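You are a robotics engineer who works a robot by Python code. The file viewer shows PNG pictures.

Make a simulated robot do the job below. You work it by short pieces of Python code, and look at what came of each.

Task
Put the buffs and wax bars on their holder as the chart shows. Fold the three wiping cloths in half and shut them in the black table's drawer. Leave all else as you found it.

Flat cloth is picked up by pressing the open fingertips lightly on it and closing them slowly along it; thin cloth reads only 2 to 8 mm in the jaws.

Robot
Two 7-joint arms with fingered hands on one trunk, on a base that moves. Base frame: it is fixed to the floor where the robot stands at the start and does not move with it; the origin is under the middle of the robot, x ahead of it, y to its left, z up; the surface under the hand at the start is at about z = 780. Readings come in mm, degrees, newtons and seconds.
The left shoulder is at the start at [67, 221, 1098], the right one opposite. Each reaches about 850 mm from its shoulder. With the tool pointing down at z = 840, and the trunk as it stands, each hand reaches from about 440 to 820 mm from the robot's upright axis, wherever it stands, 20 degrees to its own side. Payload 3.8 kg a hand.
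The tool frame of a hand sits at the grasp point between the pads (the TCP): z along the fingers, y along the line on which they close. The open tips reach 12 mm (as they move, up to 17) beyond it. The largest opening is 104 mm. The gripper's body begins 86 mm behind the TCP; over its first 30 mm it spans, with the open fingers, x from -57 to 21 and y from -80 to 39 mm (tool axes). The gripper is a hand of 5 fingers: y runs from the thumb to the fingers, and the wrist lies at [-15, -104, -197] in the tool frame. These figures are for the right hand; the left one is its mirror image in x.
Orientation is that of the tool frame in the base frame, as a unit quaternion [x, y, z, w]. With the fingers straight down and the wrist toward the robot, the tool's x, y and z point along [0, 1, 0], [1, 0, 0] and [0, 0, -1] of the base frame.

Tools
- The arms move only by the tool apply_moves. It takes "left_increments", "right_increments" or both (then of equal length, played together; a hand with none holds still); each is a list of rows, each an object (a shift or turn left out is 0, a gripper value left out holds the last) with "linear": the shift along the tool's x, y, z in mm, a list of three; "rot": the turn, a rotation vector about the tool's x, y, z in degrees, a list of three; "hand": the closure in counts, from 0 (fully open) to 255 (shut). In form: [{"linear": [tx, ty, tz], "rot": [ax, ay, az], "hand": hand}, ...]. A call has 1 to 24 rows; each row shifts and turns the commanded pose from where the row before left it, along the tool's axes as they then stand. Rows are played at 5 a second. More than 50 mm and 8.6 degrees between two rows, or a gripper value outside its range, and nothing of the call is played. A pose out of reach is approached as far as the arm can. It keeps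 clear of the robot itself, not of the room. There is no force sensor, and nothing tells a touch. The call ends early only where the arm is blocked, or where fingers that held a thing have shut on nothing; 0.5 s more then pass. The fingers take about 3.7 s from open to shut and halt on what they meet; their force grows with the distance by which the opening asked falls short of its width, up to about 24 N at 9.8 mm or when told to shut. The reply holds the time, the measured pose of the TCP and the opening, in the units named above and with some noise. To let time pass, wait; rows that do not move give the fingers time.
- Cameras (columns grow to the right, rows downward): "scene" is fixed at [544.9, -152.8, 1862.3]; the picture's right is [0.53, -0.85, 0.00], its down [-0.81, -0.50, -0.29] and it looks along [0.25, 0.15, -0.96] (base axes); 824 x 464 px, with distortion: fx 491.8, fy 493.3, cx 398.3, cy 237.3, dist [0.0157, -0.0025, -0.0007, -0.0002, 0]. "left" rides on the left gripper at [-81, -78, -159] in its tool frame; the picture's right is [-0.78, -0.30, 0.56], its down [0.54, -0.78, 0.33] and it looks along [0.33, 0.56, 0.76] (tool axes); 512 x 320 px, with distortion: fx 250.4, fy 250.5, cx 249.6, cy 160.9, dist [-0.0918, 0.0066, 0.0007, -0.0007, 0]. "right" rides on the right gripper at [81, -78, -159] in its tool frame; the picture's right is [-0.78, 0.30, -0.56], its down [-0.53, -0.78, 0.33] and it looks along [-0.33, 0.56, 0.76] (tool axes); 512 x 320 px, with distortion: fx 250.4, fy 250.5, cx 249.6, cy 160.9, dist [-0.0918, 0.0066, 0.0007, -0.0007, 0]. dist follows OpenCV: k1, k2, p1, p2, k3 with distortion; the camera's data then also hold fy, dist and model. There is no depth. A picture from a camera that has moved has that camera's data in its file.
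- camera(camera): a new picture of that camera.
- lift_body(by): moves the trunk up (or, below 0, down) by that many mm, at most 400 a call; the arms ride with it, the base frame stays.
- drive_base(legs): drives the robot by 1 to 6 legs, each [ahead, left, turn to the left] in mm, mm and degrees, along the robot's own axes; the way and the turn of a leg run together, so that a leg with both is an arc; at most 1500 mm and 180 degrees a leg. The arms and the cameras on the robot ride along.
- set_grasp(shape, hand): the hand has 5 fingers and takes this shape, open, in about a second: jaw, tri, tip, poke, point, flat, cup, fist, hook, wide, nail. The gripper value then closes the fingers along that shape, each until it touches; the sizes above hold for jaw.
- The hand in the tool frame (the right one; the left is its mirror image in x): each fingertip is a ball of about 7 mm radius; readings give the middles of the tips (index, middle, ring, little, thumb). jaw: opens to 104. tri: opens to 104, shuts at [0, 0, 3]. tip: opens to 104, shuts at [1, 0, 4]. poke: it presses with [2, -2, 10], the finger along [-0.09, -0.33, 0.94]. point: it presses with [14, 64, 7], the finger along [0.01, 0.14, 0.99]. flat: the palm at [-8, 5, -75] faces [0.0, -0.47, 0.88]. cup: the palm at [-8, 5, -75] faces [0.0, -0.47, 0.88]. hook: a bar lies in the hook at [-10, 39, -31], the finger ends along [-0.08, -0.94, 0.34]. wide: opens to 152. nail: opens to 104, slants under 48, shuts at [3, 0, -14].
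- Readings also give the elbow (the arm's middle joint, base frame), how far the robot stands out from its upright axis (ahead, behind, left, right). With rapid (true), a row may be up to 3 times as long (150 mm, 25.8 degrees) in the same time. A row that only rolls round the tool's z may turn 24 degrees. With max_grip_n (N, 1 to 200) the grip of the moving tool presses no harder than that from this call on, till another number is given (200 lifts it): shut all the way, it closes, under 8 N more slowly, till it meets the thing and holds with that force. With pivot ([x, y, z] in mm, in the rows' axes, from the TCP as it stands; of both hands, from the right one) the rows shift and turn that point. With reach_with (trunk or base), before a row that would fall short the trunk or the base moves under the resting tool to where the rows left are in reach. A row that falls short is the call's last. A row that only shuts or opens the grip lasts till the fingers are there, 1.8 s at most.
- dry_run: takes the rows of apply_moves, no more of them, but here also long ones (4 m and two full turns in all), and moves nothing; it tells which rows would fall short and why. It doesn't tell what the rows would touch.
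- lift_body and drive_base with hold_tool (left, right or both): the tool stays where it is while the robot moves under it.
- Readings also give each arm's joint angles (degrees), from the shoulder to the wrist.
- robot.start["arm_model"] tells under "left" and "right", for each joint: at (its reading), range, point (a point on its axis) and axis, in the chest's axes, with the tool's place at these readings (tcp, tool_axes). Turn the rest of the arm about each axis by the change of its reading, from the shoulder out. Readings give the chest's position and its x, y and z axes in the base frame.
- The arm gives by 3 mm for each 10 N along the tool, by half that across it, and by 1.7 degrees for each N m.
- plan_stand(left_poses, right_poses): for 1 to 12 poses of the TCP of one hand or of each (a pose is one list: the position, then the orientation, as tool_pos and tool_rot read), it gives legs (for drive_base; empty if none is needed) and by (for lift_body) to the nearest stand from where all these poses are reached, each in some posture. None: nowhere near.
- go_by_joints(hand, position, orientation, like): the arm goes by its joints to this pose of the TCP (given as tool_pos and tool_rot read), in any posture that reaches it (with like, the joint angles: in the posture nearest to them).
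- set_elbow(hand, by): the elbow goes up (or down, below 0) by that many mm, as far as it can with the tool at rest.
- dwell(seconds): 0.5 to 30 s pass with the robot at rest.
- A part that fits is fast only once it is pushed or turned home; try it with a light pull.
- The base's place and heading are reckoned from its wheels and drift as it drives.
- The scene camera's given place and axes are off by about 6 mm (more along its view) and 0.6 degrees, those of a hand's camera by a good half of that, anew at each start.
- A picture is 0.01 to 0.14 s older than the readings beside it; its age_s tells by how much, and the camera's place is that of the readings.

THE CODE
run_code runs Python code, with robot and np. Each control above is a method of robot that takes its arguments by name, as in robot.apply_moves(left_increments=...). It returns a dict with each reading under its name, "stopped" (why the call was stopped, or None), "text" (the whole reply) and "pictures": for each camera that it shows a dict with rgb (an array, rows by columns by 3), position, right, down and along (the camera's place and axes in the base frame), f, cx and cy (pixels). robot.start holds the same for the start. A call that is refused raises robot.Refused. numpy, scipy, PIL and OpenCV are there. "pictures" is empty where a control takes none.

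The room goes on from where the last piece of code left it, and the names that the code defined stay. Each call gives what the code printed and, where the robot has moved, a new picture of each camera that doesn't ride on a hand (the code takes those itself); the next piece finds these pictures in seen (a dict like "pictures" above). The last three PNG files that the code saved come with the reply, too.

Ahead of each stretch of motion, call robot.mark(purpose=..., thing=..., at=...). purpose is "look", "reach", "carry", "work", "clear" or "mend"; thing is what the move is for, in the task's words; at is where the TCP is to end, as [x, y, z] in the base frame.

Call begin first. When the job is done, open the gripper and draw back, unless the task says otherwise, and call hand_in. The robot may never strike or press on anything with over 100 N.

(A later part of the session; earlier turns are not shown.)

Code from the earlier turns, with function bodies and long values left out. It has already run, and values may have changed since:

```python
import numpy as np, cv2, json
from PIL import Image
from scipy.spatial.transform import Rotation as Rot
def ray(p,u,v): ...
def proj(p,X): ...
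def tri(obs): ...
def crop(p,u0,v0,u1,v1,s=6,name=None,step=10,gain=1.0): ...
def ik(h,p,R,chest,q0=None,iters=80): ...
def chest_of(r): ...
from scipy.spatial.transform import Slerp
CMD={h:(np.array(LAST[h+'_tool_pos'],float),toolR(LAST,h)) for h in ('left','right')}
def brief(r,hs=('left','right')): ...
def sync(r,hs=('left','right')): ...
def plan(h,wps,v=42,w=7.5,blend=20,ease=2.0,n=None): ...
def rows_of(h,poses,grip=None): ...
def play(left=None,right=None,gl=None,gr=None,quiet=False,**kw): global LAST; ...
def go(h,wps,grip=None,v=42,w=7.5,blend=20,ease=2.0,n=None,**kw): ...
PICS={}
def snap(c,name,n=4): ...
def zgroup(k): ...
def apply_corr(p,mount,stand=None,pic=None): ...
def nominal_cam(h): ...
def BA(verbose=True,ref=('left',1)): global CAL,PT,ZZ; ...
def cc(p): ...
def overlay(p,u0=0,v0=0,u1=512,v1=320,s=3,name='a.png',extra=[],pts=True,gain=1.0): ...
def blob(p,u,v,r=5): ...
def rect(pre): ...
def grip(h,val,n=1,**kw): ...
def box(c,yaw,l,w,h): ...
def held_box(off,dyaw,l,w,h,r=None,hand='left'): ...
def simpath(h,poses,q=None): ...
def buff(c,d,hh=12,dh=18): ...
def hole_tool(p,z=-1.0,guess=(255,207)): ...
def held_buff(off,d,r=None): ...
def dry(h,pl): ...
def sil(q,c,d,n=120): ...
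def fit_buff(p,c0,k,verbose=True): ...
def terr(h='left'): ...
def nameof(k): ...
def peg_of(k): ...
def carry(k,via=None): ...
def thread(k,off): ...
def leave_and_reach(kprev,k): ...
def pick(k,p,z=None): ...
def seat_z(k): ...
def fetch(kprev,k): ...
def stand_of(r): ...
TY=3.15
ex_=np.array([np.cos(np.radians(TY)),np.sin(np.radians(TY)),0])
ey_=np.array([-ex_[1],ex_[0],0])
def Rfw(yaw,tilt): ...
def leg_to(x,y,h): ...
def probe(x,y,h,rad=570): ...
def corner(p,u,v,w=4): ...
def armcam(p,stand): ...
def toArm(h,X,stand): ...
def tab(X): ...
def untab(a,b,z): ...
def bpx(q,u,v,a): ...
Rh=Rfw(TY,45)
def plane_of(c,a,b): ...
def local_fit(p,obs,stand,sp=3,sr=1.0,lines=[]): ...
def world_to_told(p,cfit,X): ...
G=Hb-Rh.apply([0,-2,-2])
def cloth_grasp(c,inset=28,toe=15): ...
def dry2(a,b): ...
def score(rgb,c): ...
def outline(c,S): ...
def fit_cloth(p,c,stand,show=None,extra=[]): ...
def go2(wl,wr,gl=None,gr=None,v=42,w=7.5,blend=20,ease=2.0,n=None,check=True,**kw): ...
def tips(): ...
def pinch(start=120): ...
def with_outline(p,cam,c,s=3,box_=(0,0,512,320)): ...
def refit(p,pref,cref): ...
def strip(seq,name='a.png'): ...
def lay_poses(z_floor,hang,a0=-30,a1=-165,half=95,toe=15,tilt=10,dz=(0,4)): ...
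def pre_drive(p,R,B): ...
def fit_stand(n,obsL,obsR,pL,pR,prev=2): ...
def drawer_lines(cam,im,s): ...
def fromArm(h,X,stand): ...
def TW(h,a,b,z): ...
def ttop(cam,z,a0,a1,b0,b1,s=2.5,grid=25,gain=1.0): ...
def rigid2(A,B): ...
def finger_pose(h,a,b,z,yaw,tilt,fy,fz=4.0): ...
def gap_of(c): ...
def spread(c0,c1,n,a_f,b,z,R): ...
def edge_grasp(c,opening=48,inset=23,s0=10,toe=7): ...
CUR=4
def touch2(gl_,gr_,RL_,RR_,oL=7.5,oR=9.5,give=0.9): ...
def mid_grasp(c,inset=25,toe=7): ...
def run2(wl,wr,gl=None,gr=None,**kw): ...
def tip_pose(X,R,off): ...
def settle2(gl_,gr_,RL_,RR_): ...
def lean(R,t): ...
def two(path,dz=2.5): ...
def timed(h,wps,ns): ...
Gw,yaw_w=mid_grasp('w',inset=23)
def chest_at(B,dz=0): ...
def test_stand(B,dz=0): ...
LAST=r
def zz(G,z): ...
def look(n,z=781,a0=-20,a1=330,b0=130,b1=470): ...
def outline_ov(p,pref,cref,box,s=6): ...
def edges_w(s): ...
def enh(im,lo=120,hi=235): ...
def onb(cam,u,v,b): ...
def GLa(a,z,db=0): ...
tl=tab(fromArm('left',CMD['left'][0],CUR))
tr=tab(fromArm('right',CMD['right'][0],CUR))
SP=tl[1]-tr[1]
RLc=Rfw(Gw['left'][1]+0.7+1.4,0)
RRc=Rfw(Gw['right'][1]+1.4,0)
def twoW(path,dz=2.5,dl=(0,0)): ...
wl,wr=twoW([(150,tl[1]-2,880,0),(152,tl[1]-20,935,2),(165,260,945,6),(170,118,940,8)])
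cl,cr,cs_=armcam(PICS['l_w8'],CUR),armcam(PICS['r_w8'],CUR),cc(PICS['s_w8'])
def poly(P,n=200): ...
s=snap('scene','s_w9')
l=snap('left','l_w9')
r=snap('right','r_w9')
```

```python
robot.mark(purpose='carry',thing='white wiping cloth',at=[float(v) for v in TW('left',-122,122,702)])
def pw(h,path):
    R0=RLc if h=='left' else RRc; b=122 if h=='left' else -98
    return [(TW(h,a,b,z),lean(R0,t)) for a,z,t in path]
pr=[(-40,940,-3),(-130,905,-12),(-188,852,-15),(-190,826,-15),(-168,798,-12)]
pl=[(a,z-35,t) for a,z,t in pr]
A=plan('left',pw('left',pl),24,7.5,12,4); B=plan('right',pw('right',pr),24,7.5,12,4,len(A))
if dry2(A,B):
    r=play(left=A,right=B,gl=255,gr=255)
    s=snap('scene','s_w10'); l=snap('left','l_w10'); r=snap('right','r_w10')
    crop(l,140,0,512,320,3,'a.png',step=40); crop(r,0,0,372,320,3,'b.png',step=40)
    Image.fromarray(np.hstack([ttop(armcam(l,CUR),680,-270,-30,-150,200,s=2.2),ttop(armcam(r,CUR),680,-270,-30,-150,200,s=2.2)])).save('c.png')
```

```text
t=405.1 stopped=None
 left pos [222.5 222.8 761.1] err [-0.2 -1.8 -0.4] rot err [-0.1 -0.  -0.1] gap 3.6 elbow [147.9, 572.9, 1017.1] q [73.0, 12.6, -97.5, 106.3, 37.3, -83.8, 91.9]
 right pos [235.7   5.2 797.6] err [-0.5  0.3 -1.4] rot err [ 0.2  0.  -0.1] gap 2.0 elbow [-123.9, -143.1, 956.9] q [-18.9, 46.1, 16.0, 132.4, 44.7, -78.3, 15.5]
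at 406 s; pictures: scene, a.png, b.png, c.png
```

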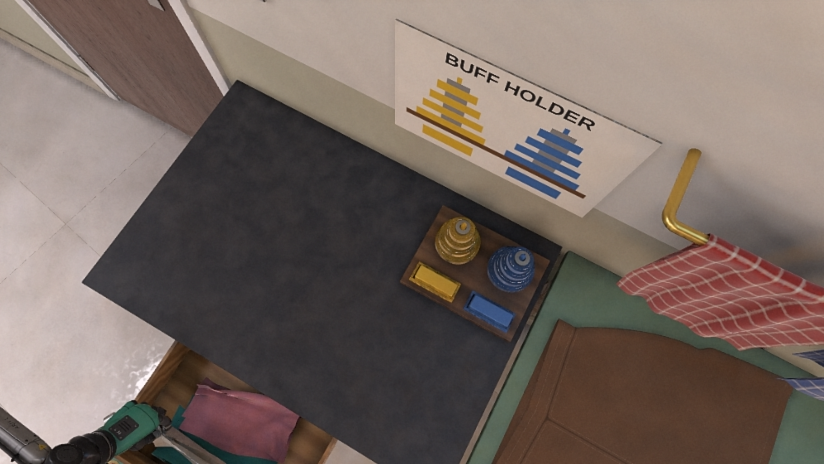

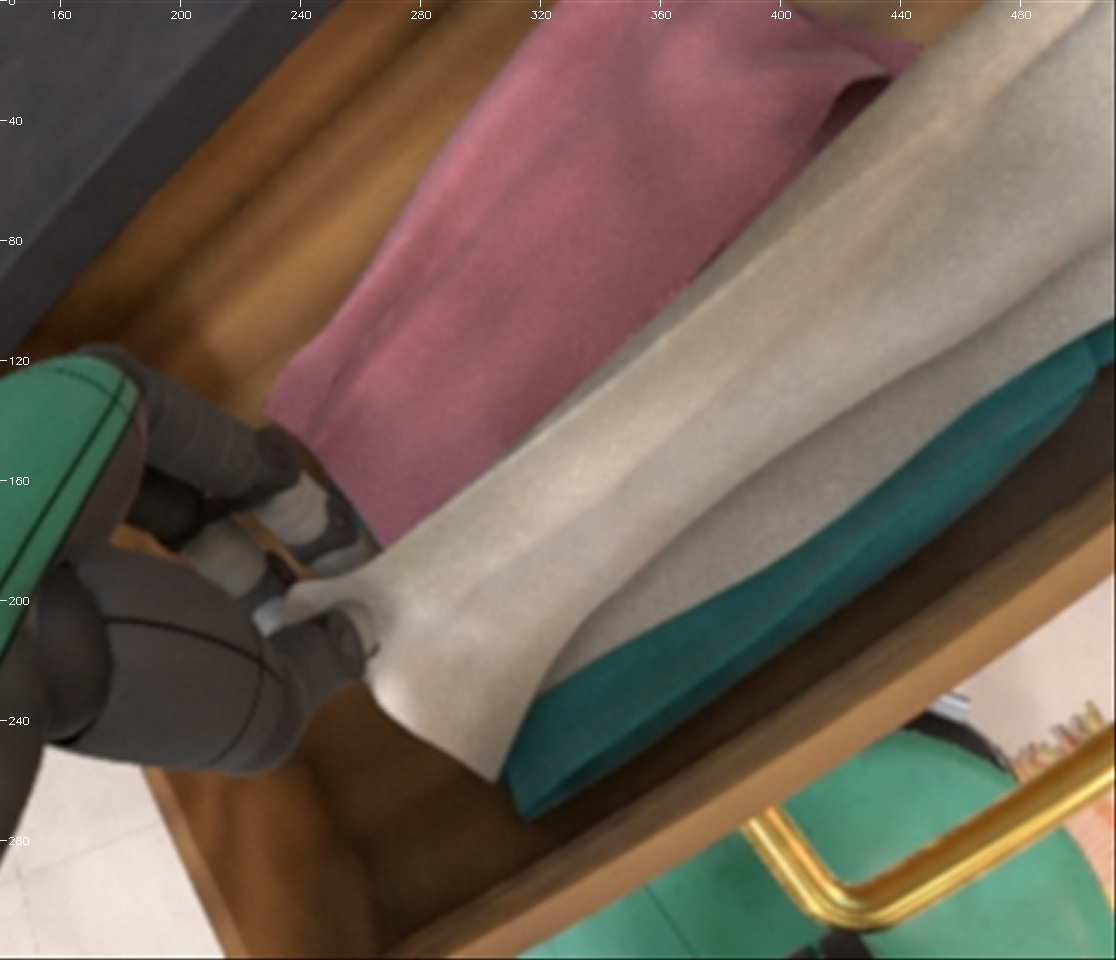

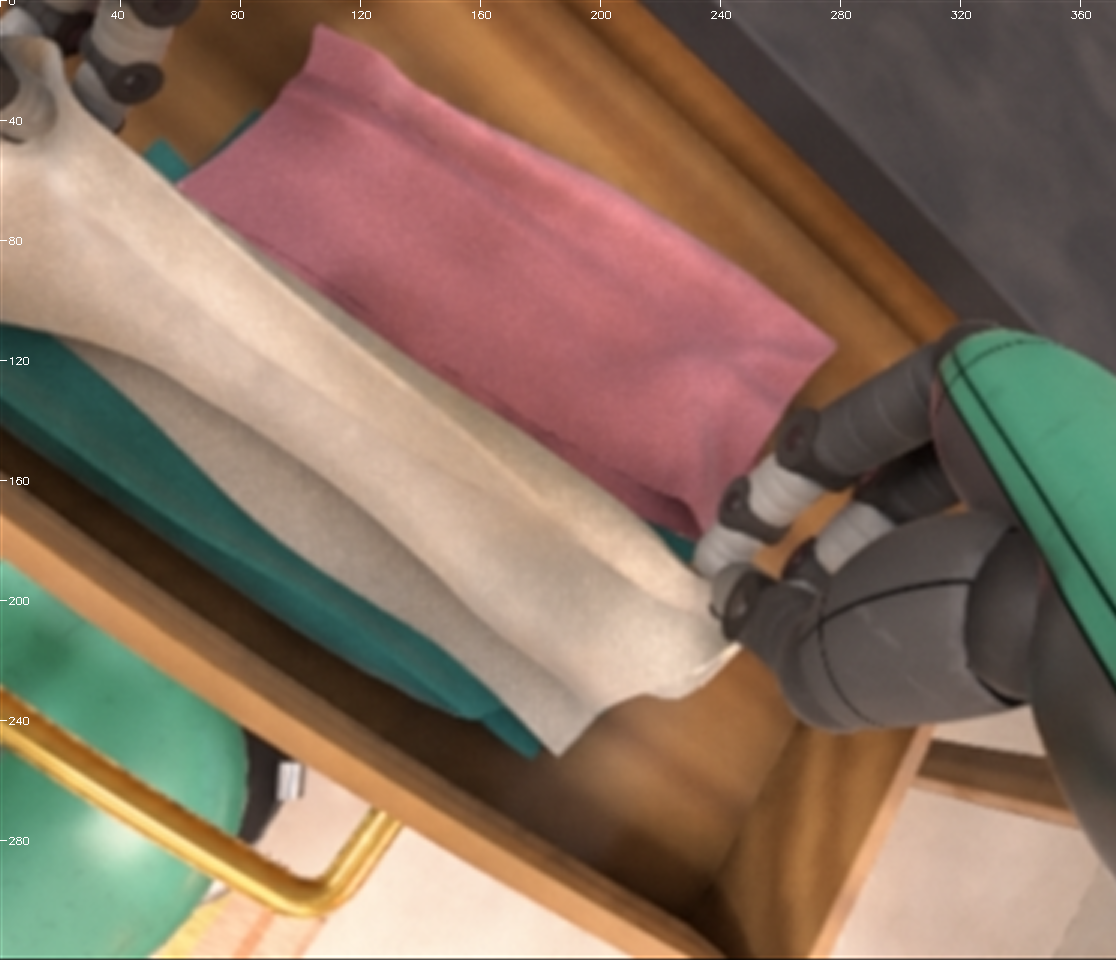

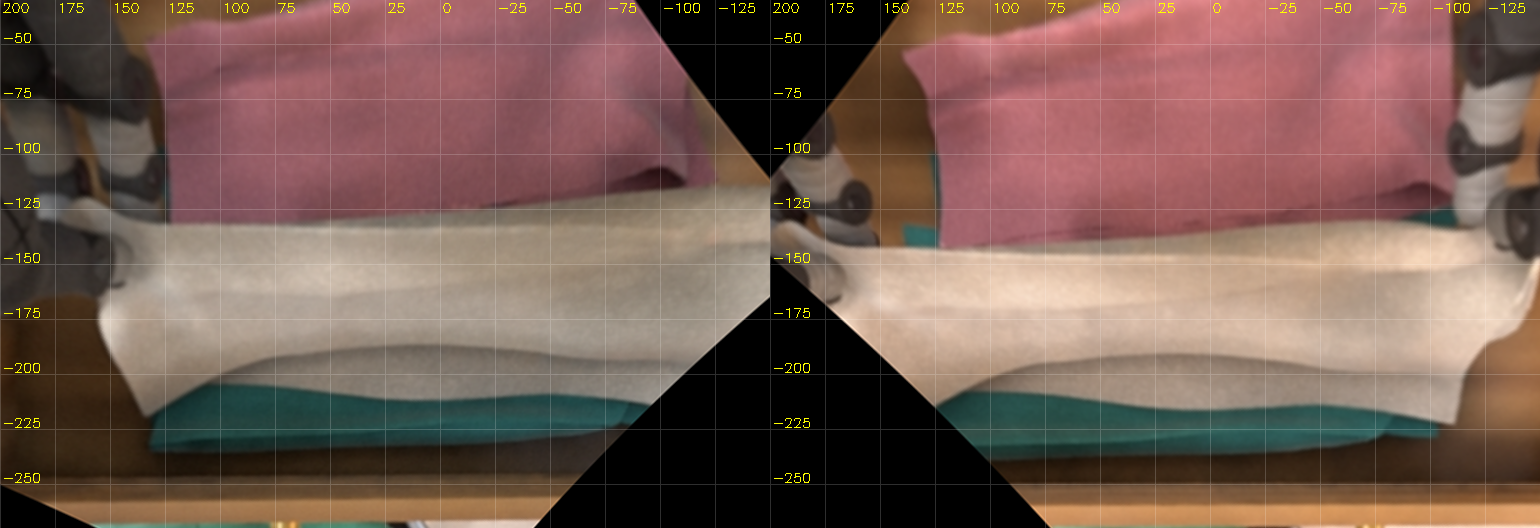

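```python
pr=[(-172,780,-12),(-150,756,-11),(-118,728,-9),(-96,705,-8)]
pl=[(-172,746,-12),(-156,727,-11),(-138,711,-9),(-127,701,-8)]
A=timed('left',pw('left',pl),[3,2,3,3]); B=timed('right',pw('right',pr),[3,2,3,3])
def lookD(n,a0=-270,a1=-10,z=686):
    s=snap('scene','s_'+n); l=snap('left','l_'+n); r=snap('right','r_'+n)
    Image.fromarray(ttop(cc(s),z,a0,a1,-150,200,s=3.2,gain=1.4)).save('a.png')
    Image.fromarray(np.hstack([crop(l,180,0,512,320,2,step=40),crop(r,0,0,332,320,2,step=40)])).save('b.png')
    Image.fromarray(np.hstack([ttop(armcam(l,CUR),z,a0,a1,-150,200,s=2.2),ttop(armcam(r,CUR),z,a0,a1,-150,200,s=2.2)])).save('c.png')
if dry2(A,B):
    r=play(left=A,right=B,gl=255,gr=255); lookD('w11')
```

```text
t=408.9 stopped=None
 left pos [263.9 224.3 699.8] err [ 0.3 -2.3  0.3] rot err [-0.2 -0.1  0.2] gap 3.6 elbow [141.1, 560.1, 998.9] q [69.6, 10.1, -101.9, 93.9, 29.7, -74.2, 91.2]
 right pos [309.2   9.3 704.3] err [ 0.9  0.4 -1.9] rot err [ 0.2 -0.   0. ] gap 2.0 elbow [-79.0, -115.1, 923.0] q [-3.9, 41.2, -2.1, 110.8, 35.5, -63.5, 10.6]
at 409 s; pictures: scene, a.png, b.png, c.png
```

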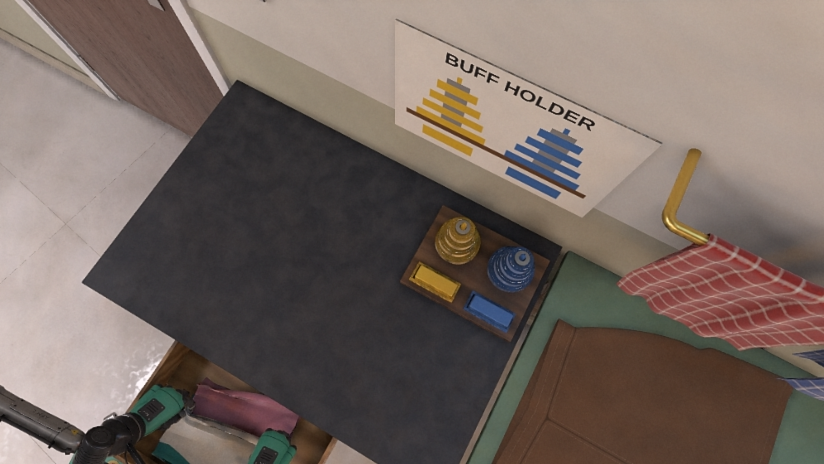

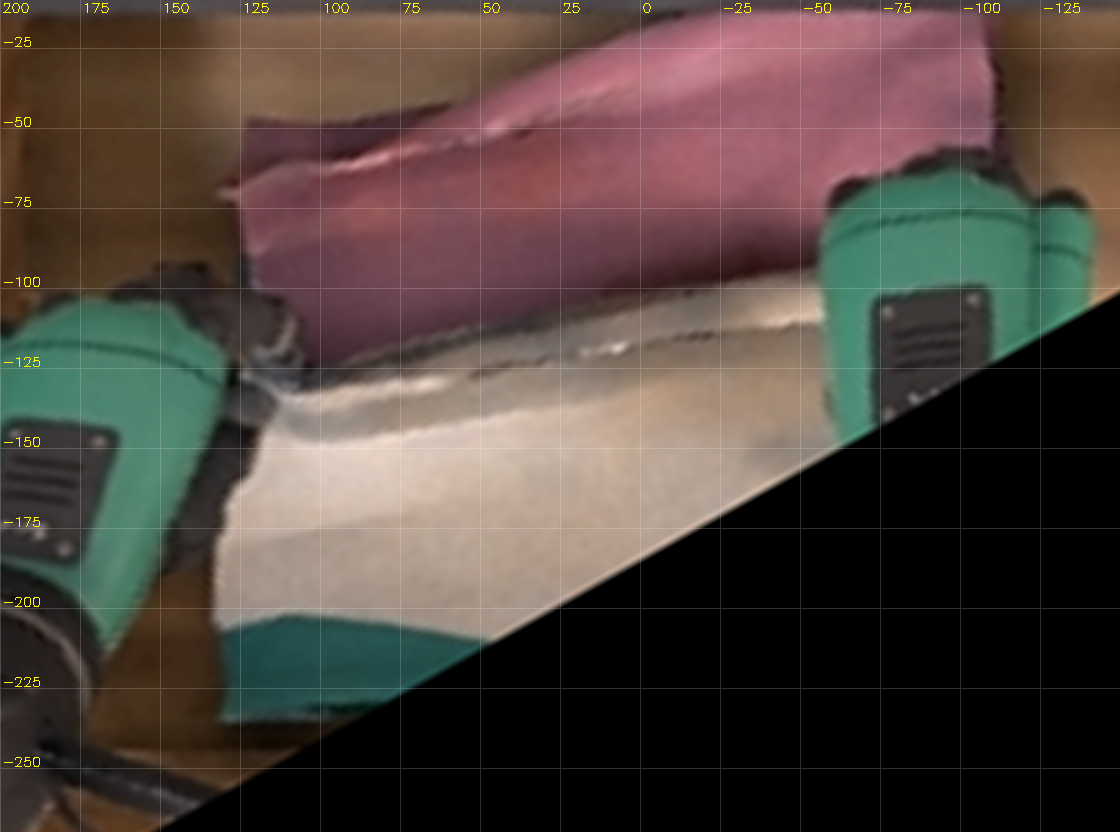

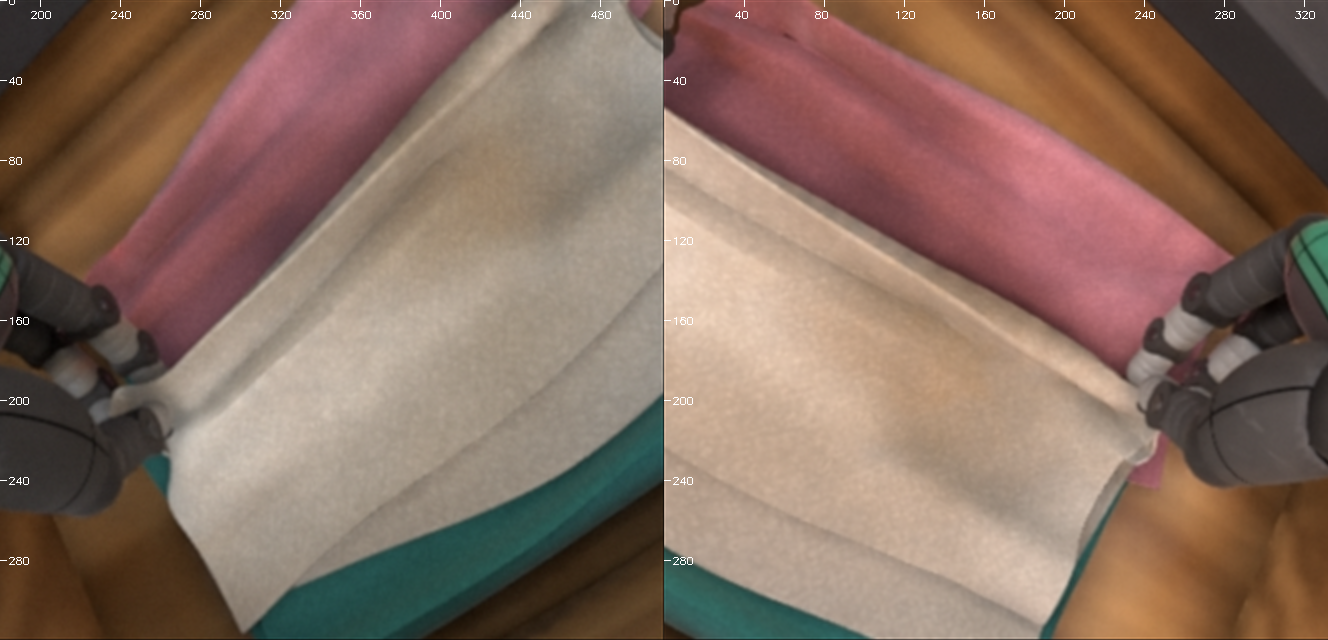

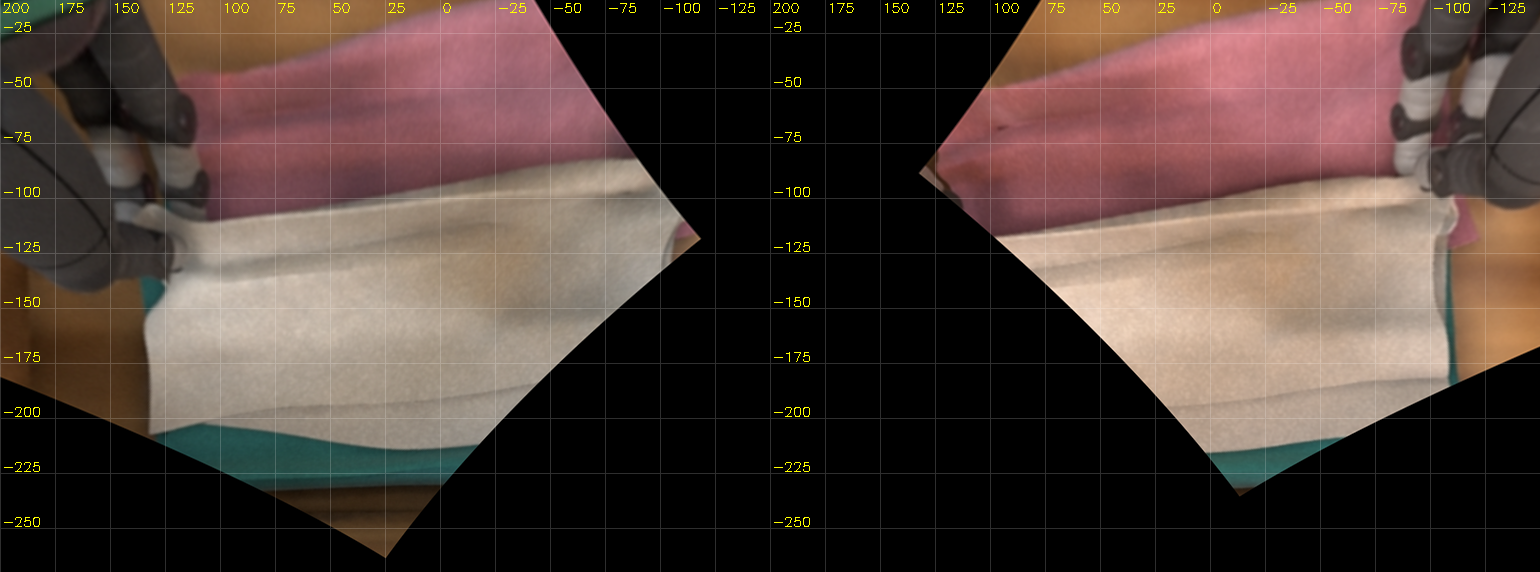

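```python
robot.mark(purpose='clear',thing='white wiping cloth',at=[float(v) for v in TW('left',-100,122,704)])
cs=[232,216,202,188,174,165]
dl=[4,9,14,18,22,25]; dr=[5,11,16,20,24,27]
A=[(TW('left',-127+d,122,701+0.12*d),lean(RLc,-8+0.2*d)) for d in dl]
B=[(TW('right',-96+d*0.7,-98,706+0.12*d),lean(RRc,-8+0.3*d)) for d in dr]
if dry2(A,B):
    r=play(left=A,right=B,gl=cs,gr=cs); lookD('w12'); tips()
```

```text
t=410.7 stopped=None
 left pos [288.9 225.7 702.5] err [ 0.3 -2.1  0. ] rot err [-0.2  0.1  0.3] gap 34.7 elbow [142.0, 557.9, 1000.8] q [70.0, 9.5, -102.3, 91.9, 25.4, -73.2, 91.8]
 right pos [327.7  10.2 709.3] err [ 0.5  0.3 -1.1] rot err [ 0.3  0.1 -0. ] gap 34.9 elbow [-90.0, -110.0, 919.1] q [-6.4, 39.6, -0.6, 111.5, 32.1, -55.1, 10.1]
 L [[-9.5, 24.6, 4.1], [8.6, 25.2, 3.7]] [1.1, -25.9, 3.3]  R [[9.0, 25.0, 3.8], [-8.9, 24.7, 3.3]] [-0.5, -25.7, 3.1]
at 411 s; pictures: scene, a.png, b.png, c.png
```

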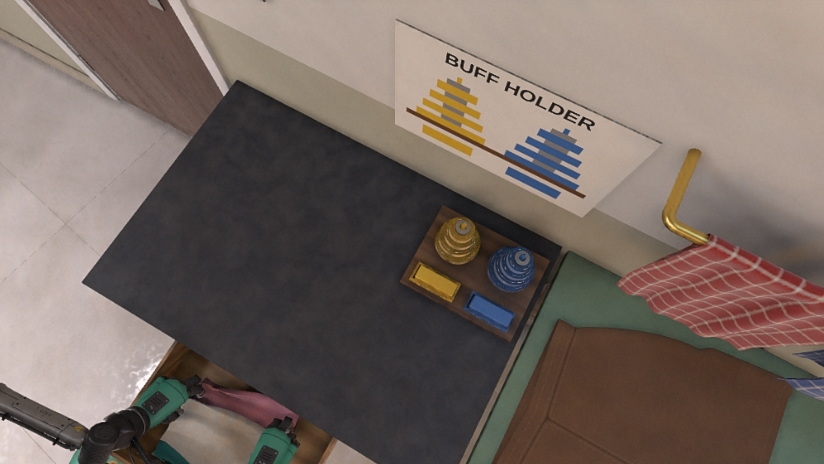

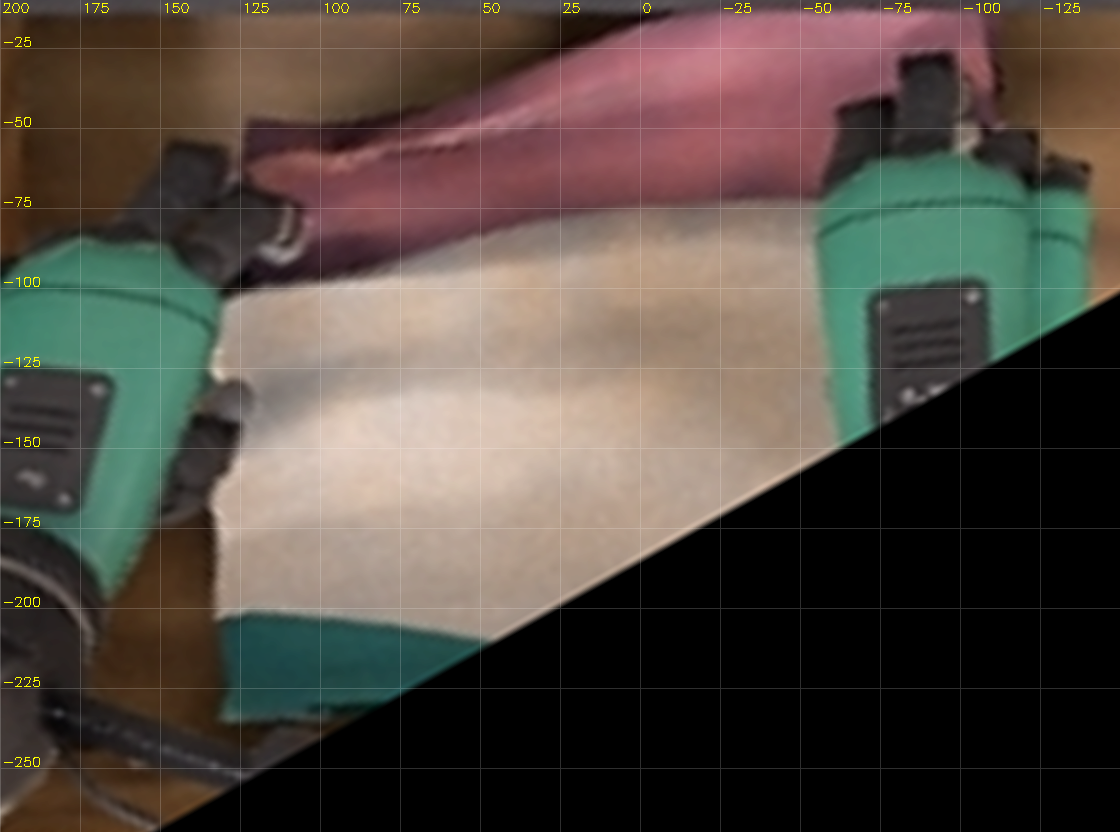

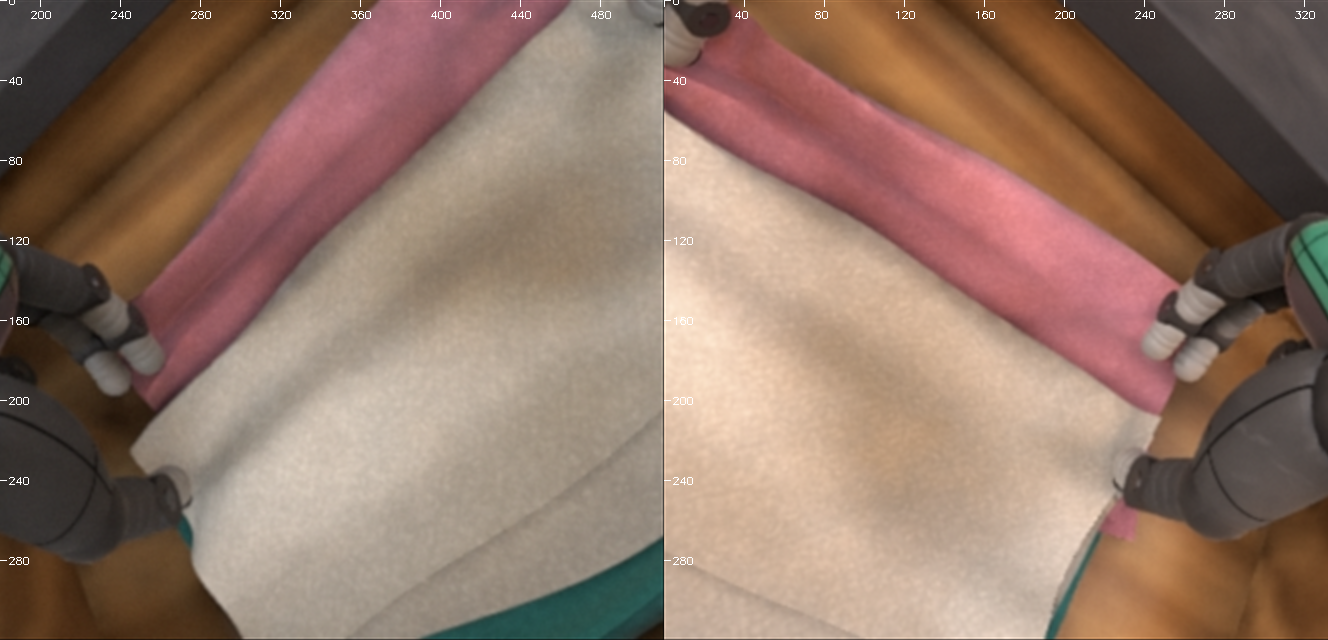

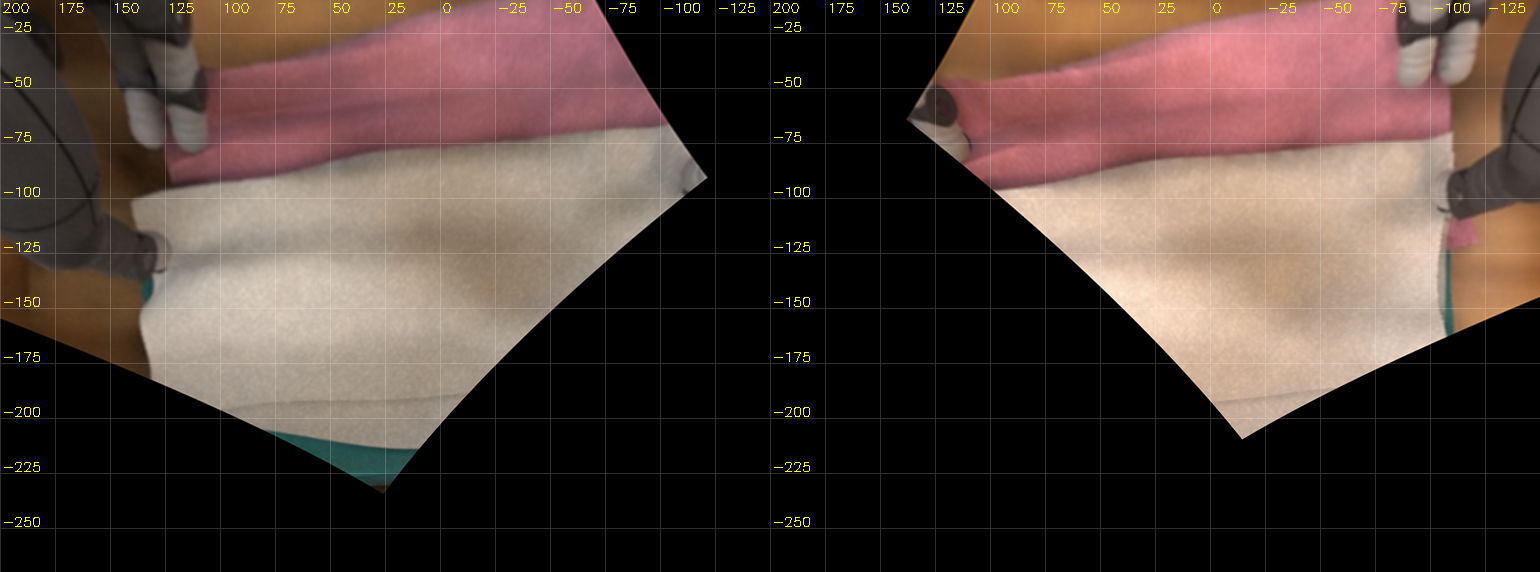

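```python
robot.mark(purpose='clear',thing='white wiping cloth',at=[float(v) for v in TW('left',-150,135,815)])
wl=[(TW('left',-104,124,740),lean(RLc,-4)),(TW('left',-150,140,815),lean(RLc,-6))]
wr=[(TW('right',-84,-99,742),lean(RRc,-1)),(TW('right',-160,-85,815),lean(RRc,-6))]
r=go2(wl,wr,gl=165,gr=165,v=28,ease=2); lookD('w13',-320,10)
cl,cr=armcam(PICS['l_w13'],CUR),armcam(PICS['r_w13'],CUR)
```

```text
t=412.6 stopped=None
 left pos [239.7 242.1 813.3] err [-0.2 -1.4 -0.2] rot err [-0.2 -0.3 -0. ] gap 34.9 elbow [153.9, 592.9, 1043.0] q [77.9, 16.4, -95.3, 113.9, 36.4, -88.3, 92.4]
 right pos [244.5  18.6 814.7] err [ 1.1  0.3 -1.3] rot err [-0.1 -0.3 -0.2] gap 35.0 elbow [-133.0, -138.9, 955.0] q [-20.7, 44.7, 16.9, 136.8, 40.5, -74.9, 17.2]
at 413 s; pictures: scene, a.png, b.png, c.png
```

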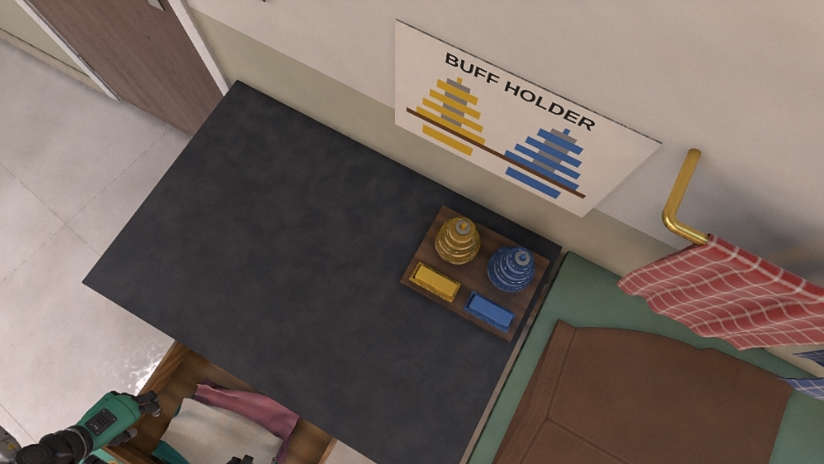

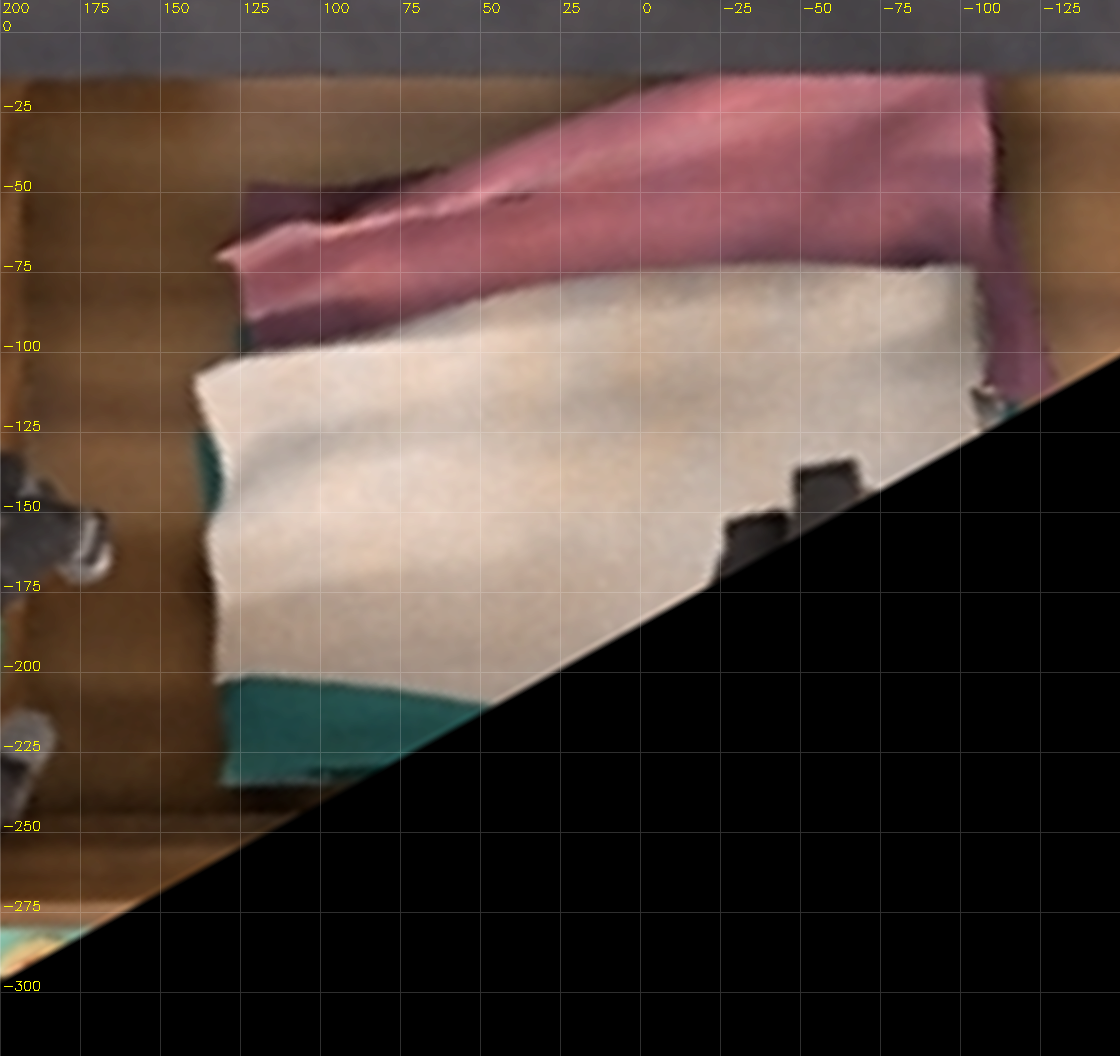

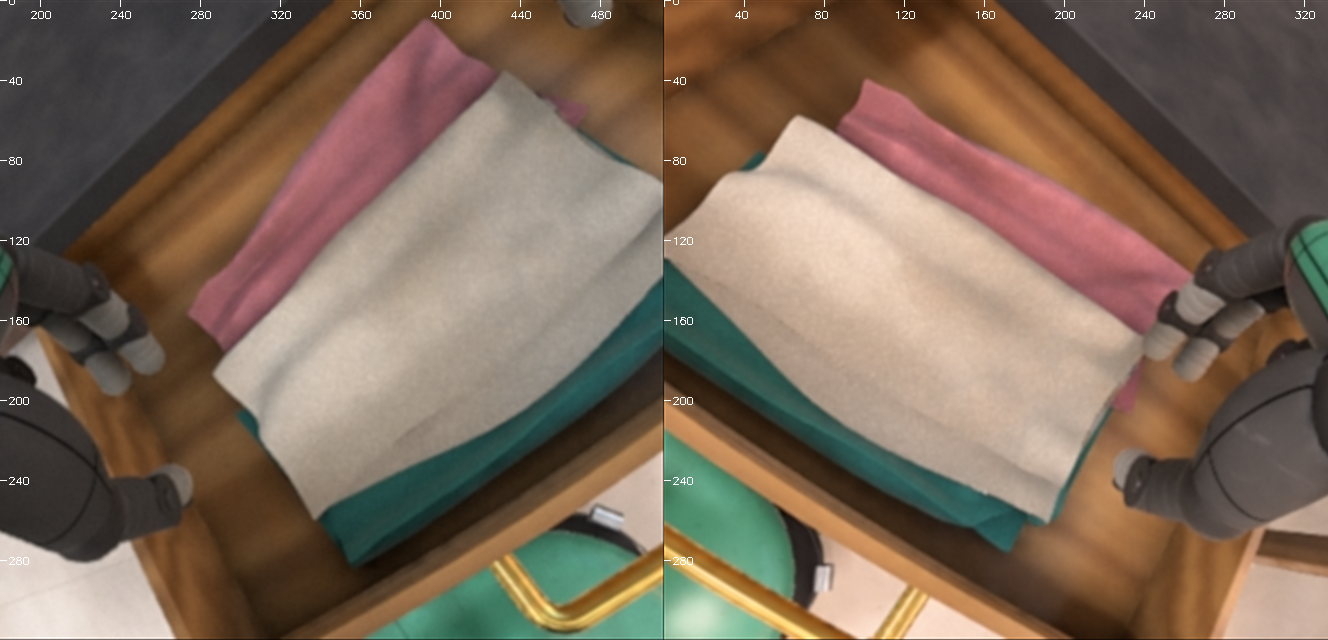

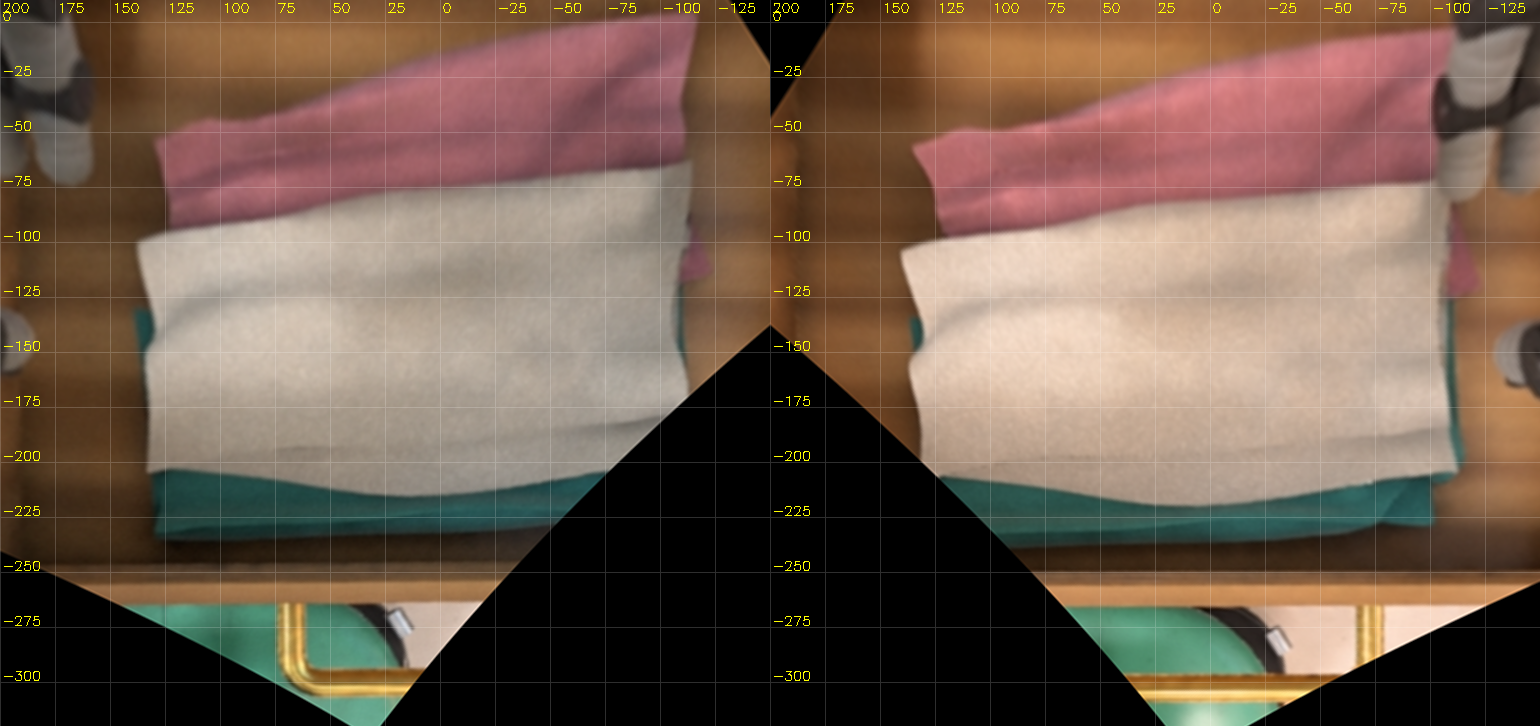

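```python
for nm,a,b in [('white fold left',(287,187),(67,58)),('pink fold left',(274,157),(100,40)),('white hump',(310,211),(33,86))]:
    X,e=tri([(cl,*a),(cr,*b)]); print(nm,np.round(tab(X)),np.round(e,1))
Image.fromarray(np.hstack([ttop(cl,702,-330,-230,-110,110,s=3.5),ttop(cr,702,-330,-230,-110,110,s=3.5)])).save('a.png')
print(G,np.round(tab(G),1),Rh.as_matrix().round(2), np.round(TW('right',-28.5,0,702),1))
def Rt(t): return Rfw(TY,t)
for t0 in (15,25,35,45):
    wps=[(TW('right',-250,-40,815),Rt(t0*0.5)),(TW('right',-298-55*np.sin(np.radians(t0)),-10,702+60*np.cos(np.radians(t0))),Rt(t0)),(TW('right',-298,-10,702),Rt(t0)),(TW('right',-160,-10,702),Rt((t0+45)/2)),(TW('right',-28,-10,702),Rt(45))]
    P=plan('right',wps,42,7.5,5,2,24)
    t_=robot.dry_run(right_increments=rows_of('right',P))['text']; print(t0,t_[:300])
    q=np.array(LAST['right_joint angles']); ch=chest_of(LAST)
    for p,R in wps:
        q,e,el=ik('right',p,R,ch,q); print('   ',q.round(),round(e),np.round(tab(el)),np.round(tab(p+R.apply([-15,-104,-197]))))
```

```text
white fold left [-107.  134.  696.] [1.8 1.8]
pink fold left [-68. 125. 706.] [1.9 1.9]
white hump [-156.  123.  713.] [5.1 5.1]
[370.  105.5 699.5] [-25.8  -5.1 699.5] [[-0.1  0.7  0.7]
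 [ 1.   0.   0. ]
 [-0.   0.7 -0.7]] [370.5 110.4 703.4]
15 right hand would fall short: row 3, 4, 5, 6, 7, 8, 9 (row 3: joint 4 at its end (1 is at the shoulder); short by 20.0 mm and 3.0 degrees; another posture of the arm reaches the last pose; with reach_with the robot looks for a place from which the rows are in reach)
right fingertips at the last pose,
    [-56.  38.  26. 141.  40. -33.  13.] 72 [-660. -201. 1024.] [-376.  -55.  998.]
    [-63. -20.  14. 141.  65. -28. -68.] 37 [-728.   79. 1029.] [-460.  -25.  924.]
    [-60. -20.   9. 138.  44. -24. -54.] 0 [-721.   81. 1015.] [-446.  -25.  866.]
    [-35. -14.  10. 123.  47. -18. -55.] 0 [-650.   55.  919.] [-345.  -25.  822.]
    [-13.   9.  -3. 100.  63.   7. -55.] 0 [-551.  -53.  866.] [-237.  -25.  769.]
25 right hand would fall short: row 3, 4, 5, 6, 7, 8, 9 (row 3: joint 4 at its end (1 is at the shoulder); short by 19.0 mm and 4.0 degrees; another posture of the arm reaches the last pose; with reach_with the robot looks for a place from which the rows are in reach)
right fingertips at the last pose,
    [-62.  29.  21. 141.  27. -16.  13.] 68 [-694. -166. 1033.] [-391.  -55.  986.]
    [-63. -20.  16. 141.  76. -30. -77.] 35 [-729.   78. 1029.] [-495.  -25.  892.]
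    [-61. -20.  10. 132.  90. -19. -98.] 0 [-725.   78. 1022.] [-472.  -25.  837.]
    [-36. -15.  10. 120.  75. -15. -83.] 0 [-652.   55.  921.] [-355.  -25.  805.]
    [ -12.  -10.   11.  100.  101.  -12. -109.] 0 [-547.   36.  865.] [-237.  -25.  769.]
35 right hand would fall short: row 3, 4, 5, 6, 7, 8, 9, 10 (row 3: joint 4 at its end (1 is at the shoulder); short by 14.0 mm and 3.0 degrees; another posture of the arm reaches the last pose; with reach_with the robot looks for a place from which the rows are in reach)
right fingertips at the last p
    [-63.  20.  17. 141.  24.  -8.   5.] 60 [-718. -122. 1029.] [-405.  -55.  972.]
    [-63. -20.  17. 128. -57.  36.  56.] 35 [-729.   77. 1029.] [-524.  -25.  854.]
    [-60. -20.  12. 125. -53.  27.  47.] 0 [-722.   80. 1017.] [-493.  -25.  804.]
    [-37.  -8.   7. 117. -59.  11.  56.] 0 [-660.   23.  921.] [-363.  -25.  787.]
    [-13.  -4.   6. 100. -60.   6.  58.] 0 [-552.    4.  863.] [-237.  -25.  769.]
45 right hand would fall short: row 3, 4, 5, 6, 7, 8, 9, 10, 11 (row 3: joint 4 at its end (1 is at the shoulder); short by 12.0 mm and 3.0 degrees; another posture of the arm reaches the last pose; with reach_with the robot looks for a place from which the rows are in reach)
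right fingertips at the la
    [-63.  12.  14. 141.  62.  -4. -41.] 50 [-732.  -80. 1026.] [-418.  -55.  958.]
    [ -63.  -20.   16.  119.  145.  -47. -146.] 22 [-729.   78. 1029.] [-546.  -25.  811.]
    [ -57.  -20.   14.  116.  143.  -40. -148.] 0 [-715.   79. 1003.] [-507.  -25.  769.]
    [ -36.  -11.    9.  113.  137.  -18. -141.] 0 [-656.   37.  920.] [-369.  -25.  769.]
    [ -13.   -1.    4.  100.  136.   -5. -136.] 0 [-553.   -7.  863.] [-237.  -25.  769.]
at 413 s; pictures: scene, a.png
```

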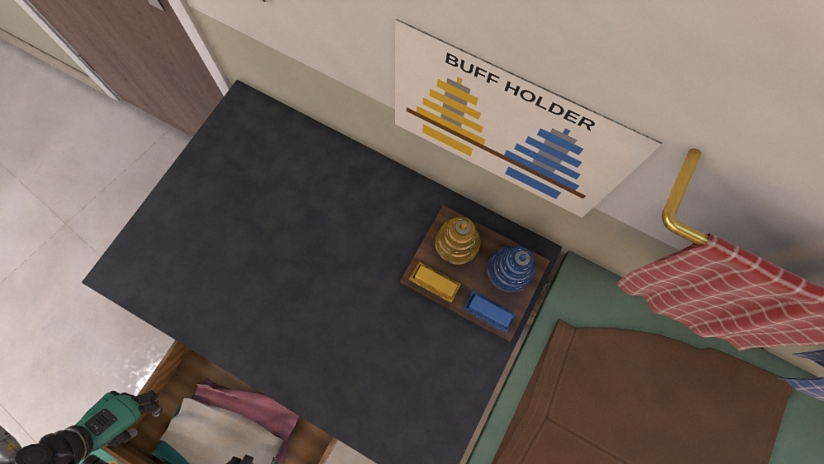

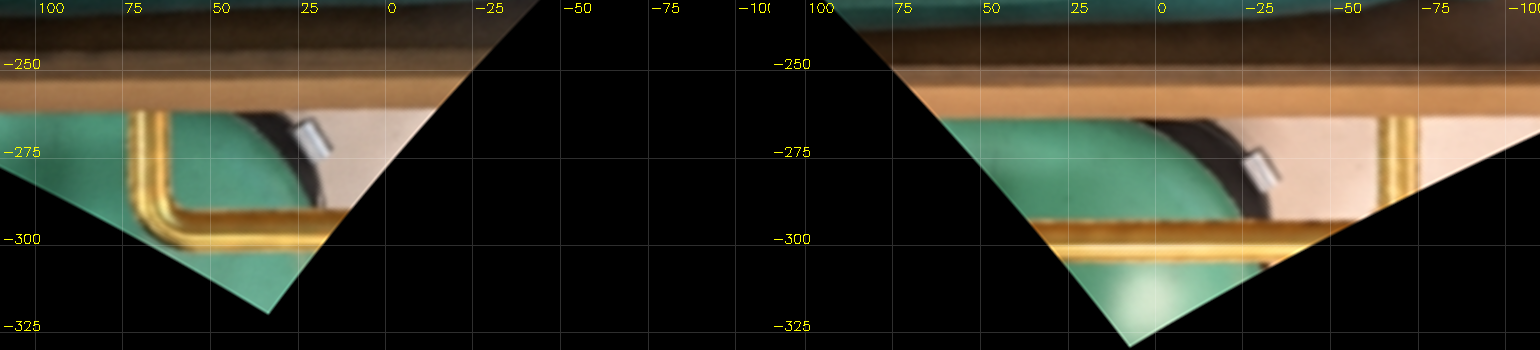

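```python
x0,y0,h0=LAST['robot x, y, heading']; hd=np.array([np.cos(np.radians(h0)),np.sin(np.radians(h0)),0])
for back in (140,180,220):
  for t0 in (25,35):
    B=(x0-back*hd[0],y0-back*hd[1],h0); ch=chest_at(B); q=np.array(LAST['right_joint angles'])
    p0=CMD['right'][0]-hd*back; R0=CMD['right'][1]; bb=-25
    pre=TW('right',-298-50*np.sin(np.radians(t0)),bb,701+50*np.cos(np.radians(t0)))
    wps=[(p0,R0),(pre,Rt(t0)),(TW('right',-298,bb,701),Rt(t0)),(TW('right',-160,bb,701),Rt((t0+45)/2)),(TW('right',-28,bb,701),Rt(45))]
    worst=0; qs=[]
    for (pa,Ra),(pb,Rb) in zip(wps[:-1],wps[1:]):
        sl=Slerp([0,1],Rot.concatenate([Ra,Rb]))
        for u in np.linspace(0,1,7)[1:]:
            q,e,el=ik('right',pa+(pb-pa)*u,sl(u),ch,q); worst=max(worst,e); qs.append(q)
    qs=np.array(qs); print(back,t0,'err',round(worst,1),'min',qs.min(0).round(),'max',qs.max(0).round(),'step',np.abs(np.diff(qs,axis=0)).max().round())
```

```text
140 25 err 1.8 min [-43.   4.  -1.  73. -13. -68.  17.] max [ 14.  40.  16. 141.  33.   3.  19.] step 10.0
140 35 err 3.0 min [-46.   4.   0.  73.  -8. -66.  12.] max [ 14.  39.  17. 141.  32.   3.  17.] step 14.0
180 25 err 0.1 min [-33.   4.  -3.  62. -16. -69.  18.] max [ 23.  41.  15. 139.  34.   5.  22.] step 9.0
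180 35 err 0.1 min [-38.   4.  -0.  62. -11. -66.  14.] max [ 23.  40.  16. 140.  32.   5.  18.] step 13.0
220 25 err 0.1 min [-24.   2.  -5.  47. -19. -69.  18.] max [ 34.  42.  14. 137.  34.  10.  24.] step 10.0
220 35 err 0.1 min [-30.   3.  -1.  47. -14. -67.  15.] max [ 34.  40.  15. 138.  32.  10.  19.] step 12.0
at 413 s; pictures: none, as the robot has not moved
```

```python
bb=-20; t0=35
robot.mark(purpose='reach',thing="black table's drawer handle",at=[float(v) for v in TW('right',-298,bb,701)])
r=robot.drive_base(legs=[[-180,0,0]]); LAST=r; sync(r); print(r['stopped'],r['robot x, y, heading'])
if not r['stopped']:
    pre=TW('right',-298-48*np.sin(np.radians(t0)),bb,701+48*np.cos(np.radians(t0)))
    pL=CMD['left'][0]+np.array(ey_)*170+np.array(ex_)*70+[0,0,20]
    r=go2([(pL,Rfw(TY,0))],[(pre,Rt(t0))],gl=120,gr=165,v=30,w=6,ease=2)
    rr=snap('right','r_h0'); c=armcam(rr,CUR)
    im=crop(rr,0,0,512,320,3,step=40,gain=1.2)
    for b in np.arange(-60,61,20):
        u,v=proj(c,untab(-298,b,702))[0]; cv2.circle(im,(int(u*3),int(v*3)),4,(255,0,0),-1)
    Image.fromarray(im).save('a.png')
```

```text
None [-319.2, 282.7, 4.5]
t=416.5 stopped=None
 left pos [123.1 401.8 833.1] err [ 0.9  0.4 -0.8] rot err [-0.1  0.2 -0.4] gap 54.5 elbow [-96.1, 715.9, 1081.0] q [81.7, 47.8, -94.5, 125.0, 34.3, -76.5, 84.1]
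 right pos [ 76.4  75.5 740.4] err [ 1.6  1.1 -0.6] rot err [-0.2  0.2 -0.1] gap 35.0 elbow [-439.0, 21.0, 922.0] q [-37.7, 5.2, 2.5, 127.1, -9.3, -9.8, 15.2]
at 417 s; pictures: scene, a.png
```

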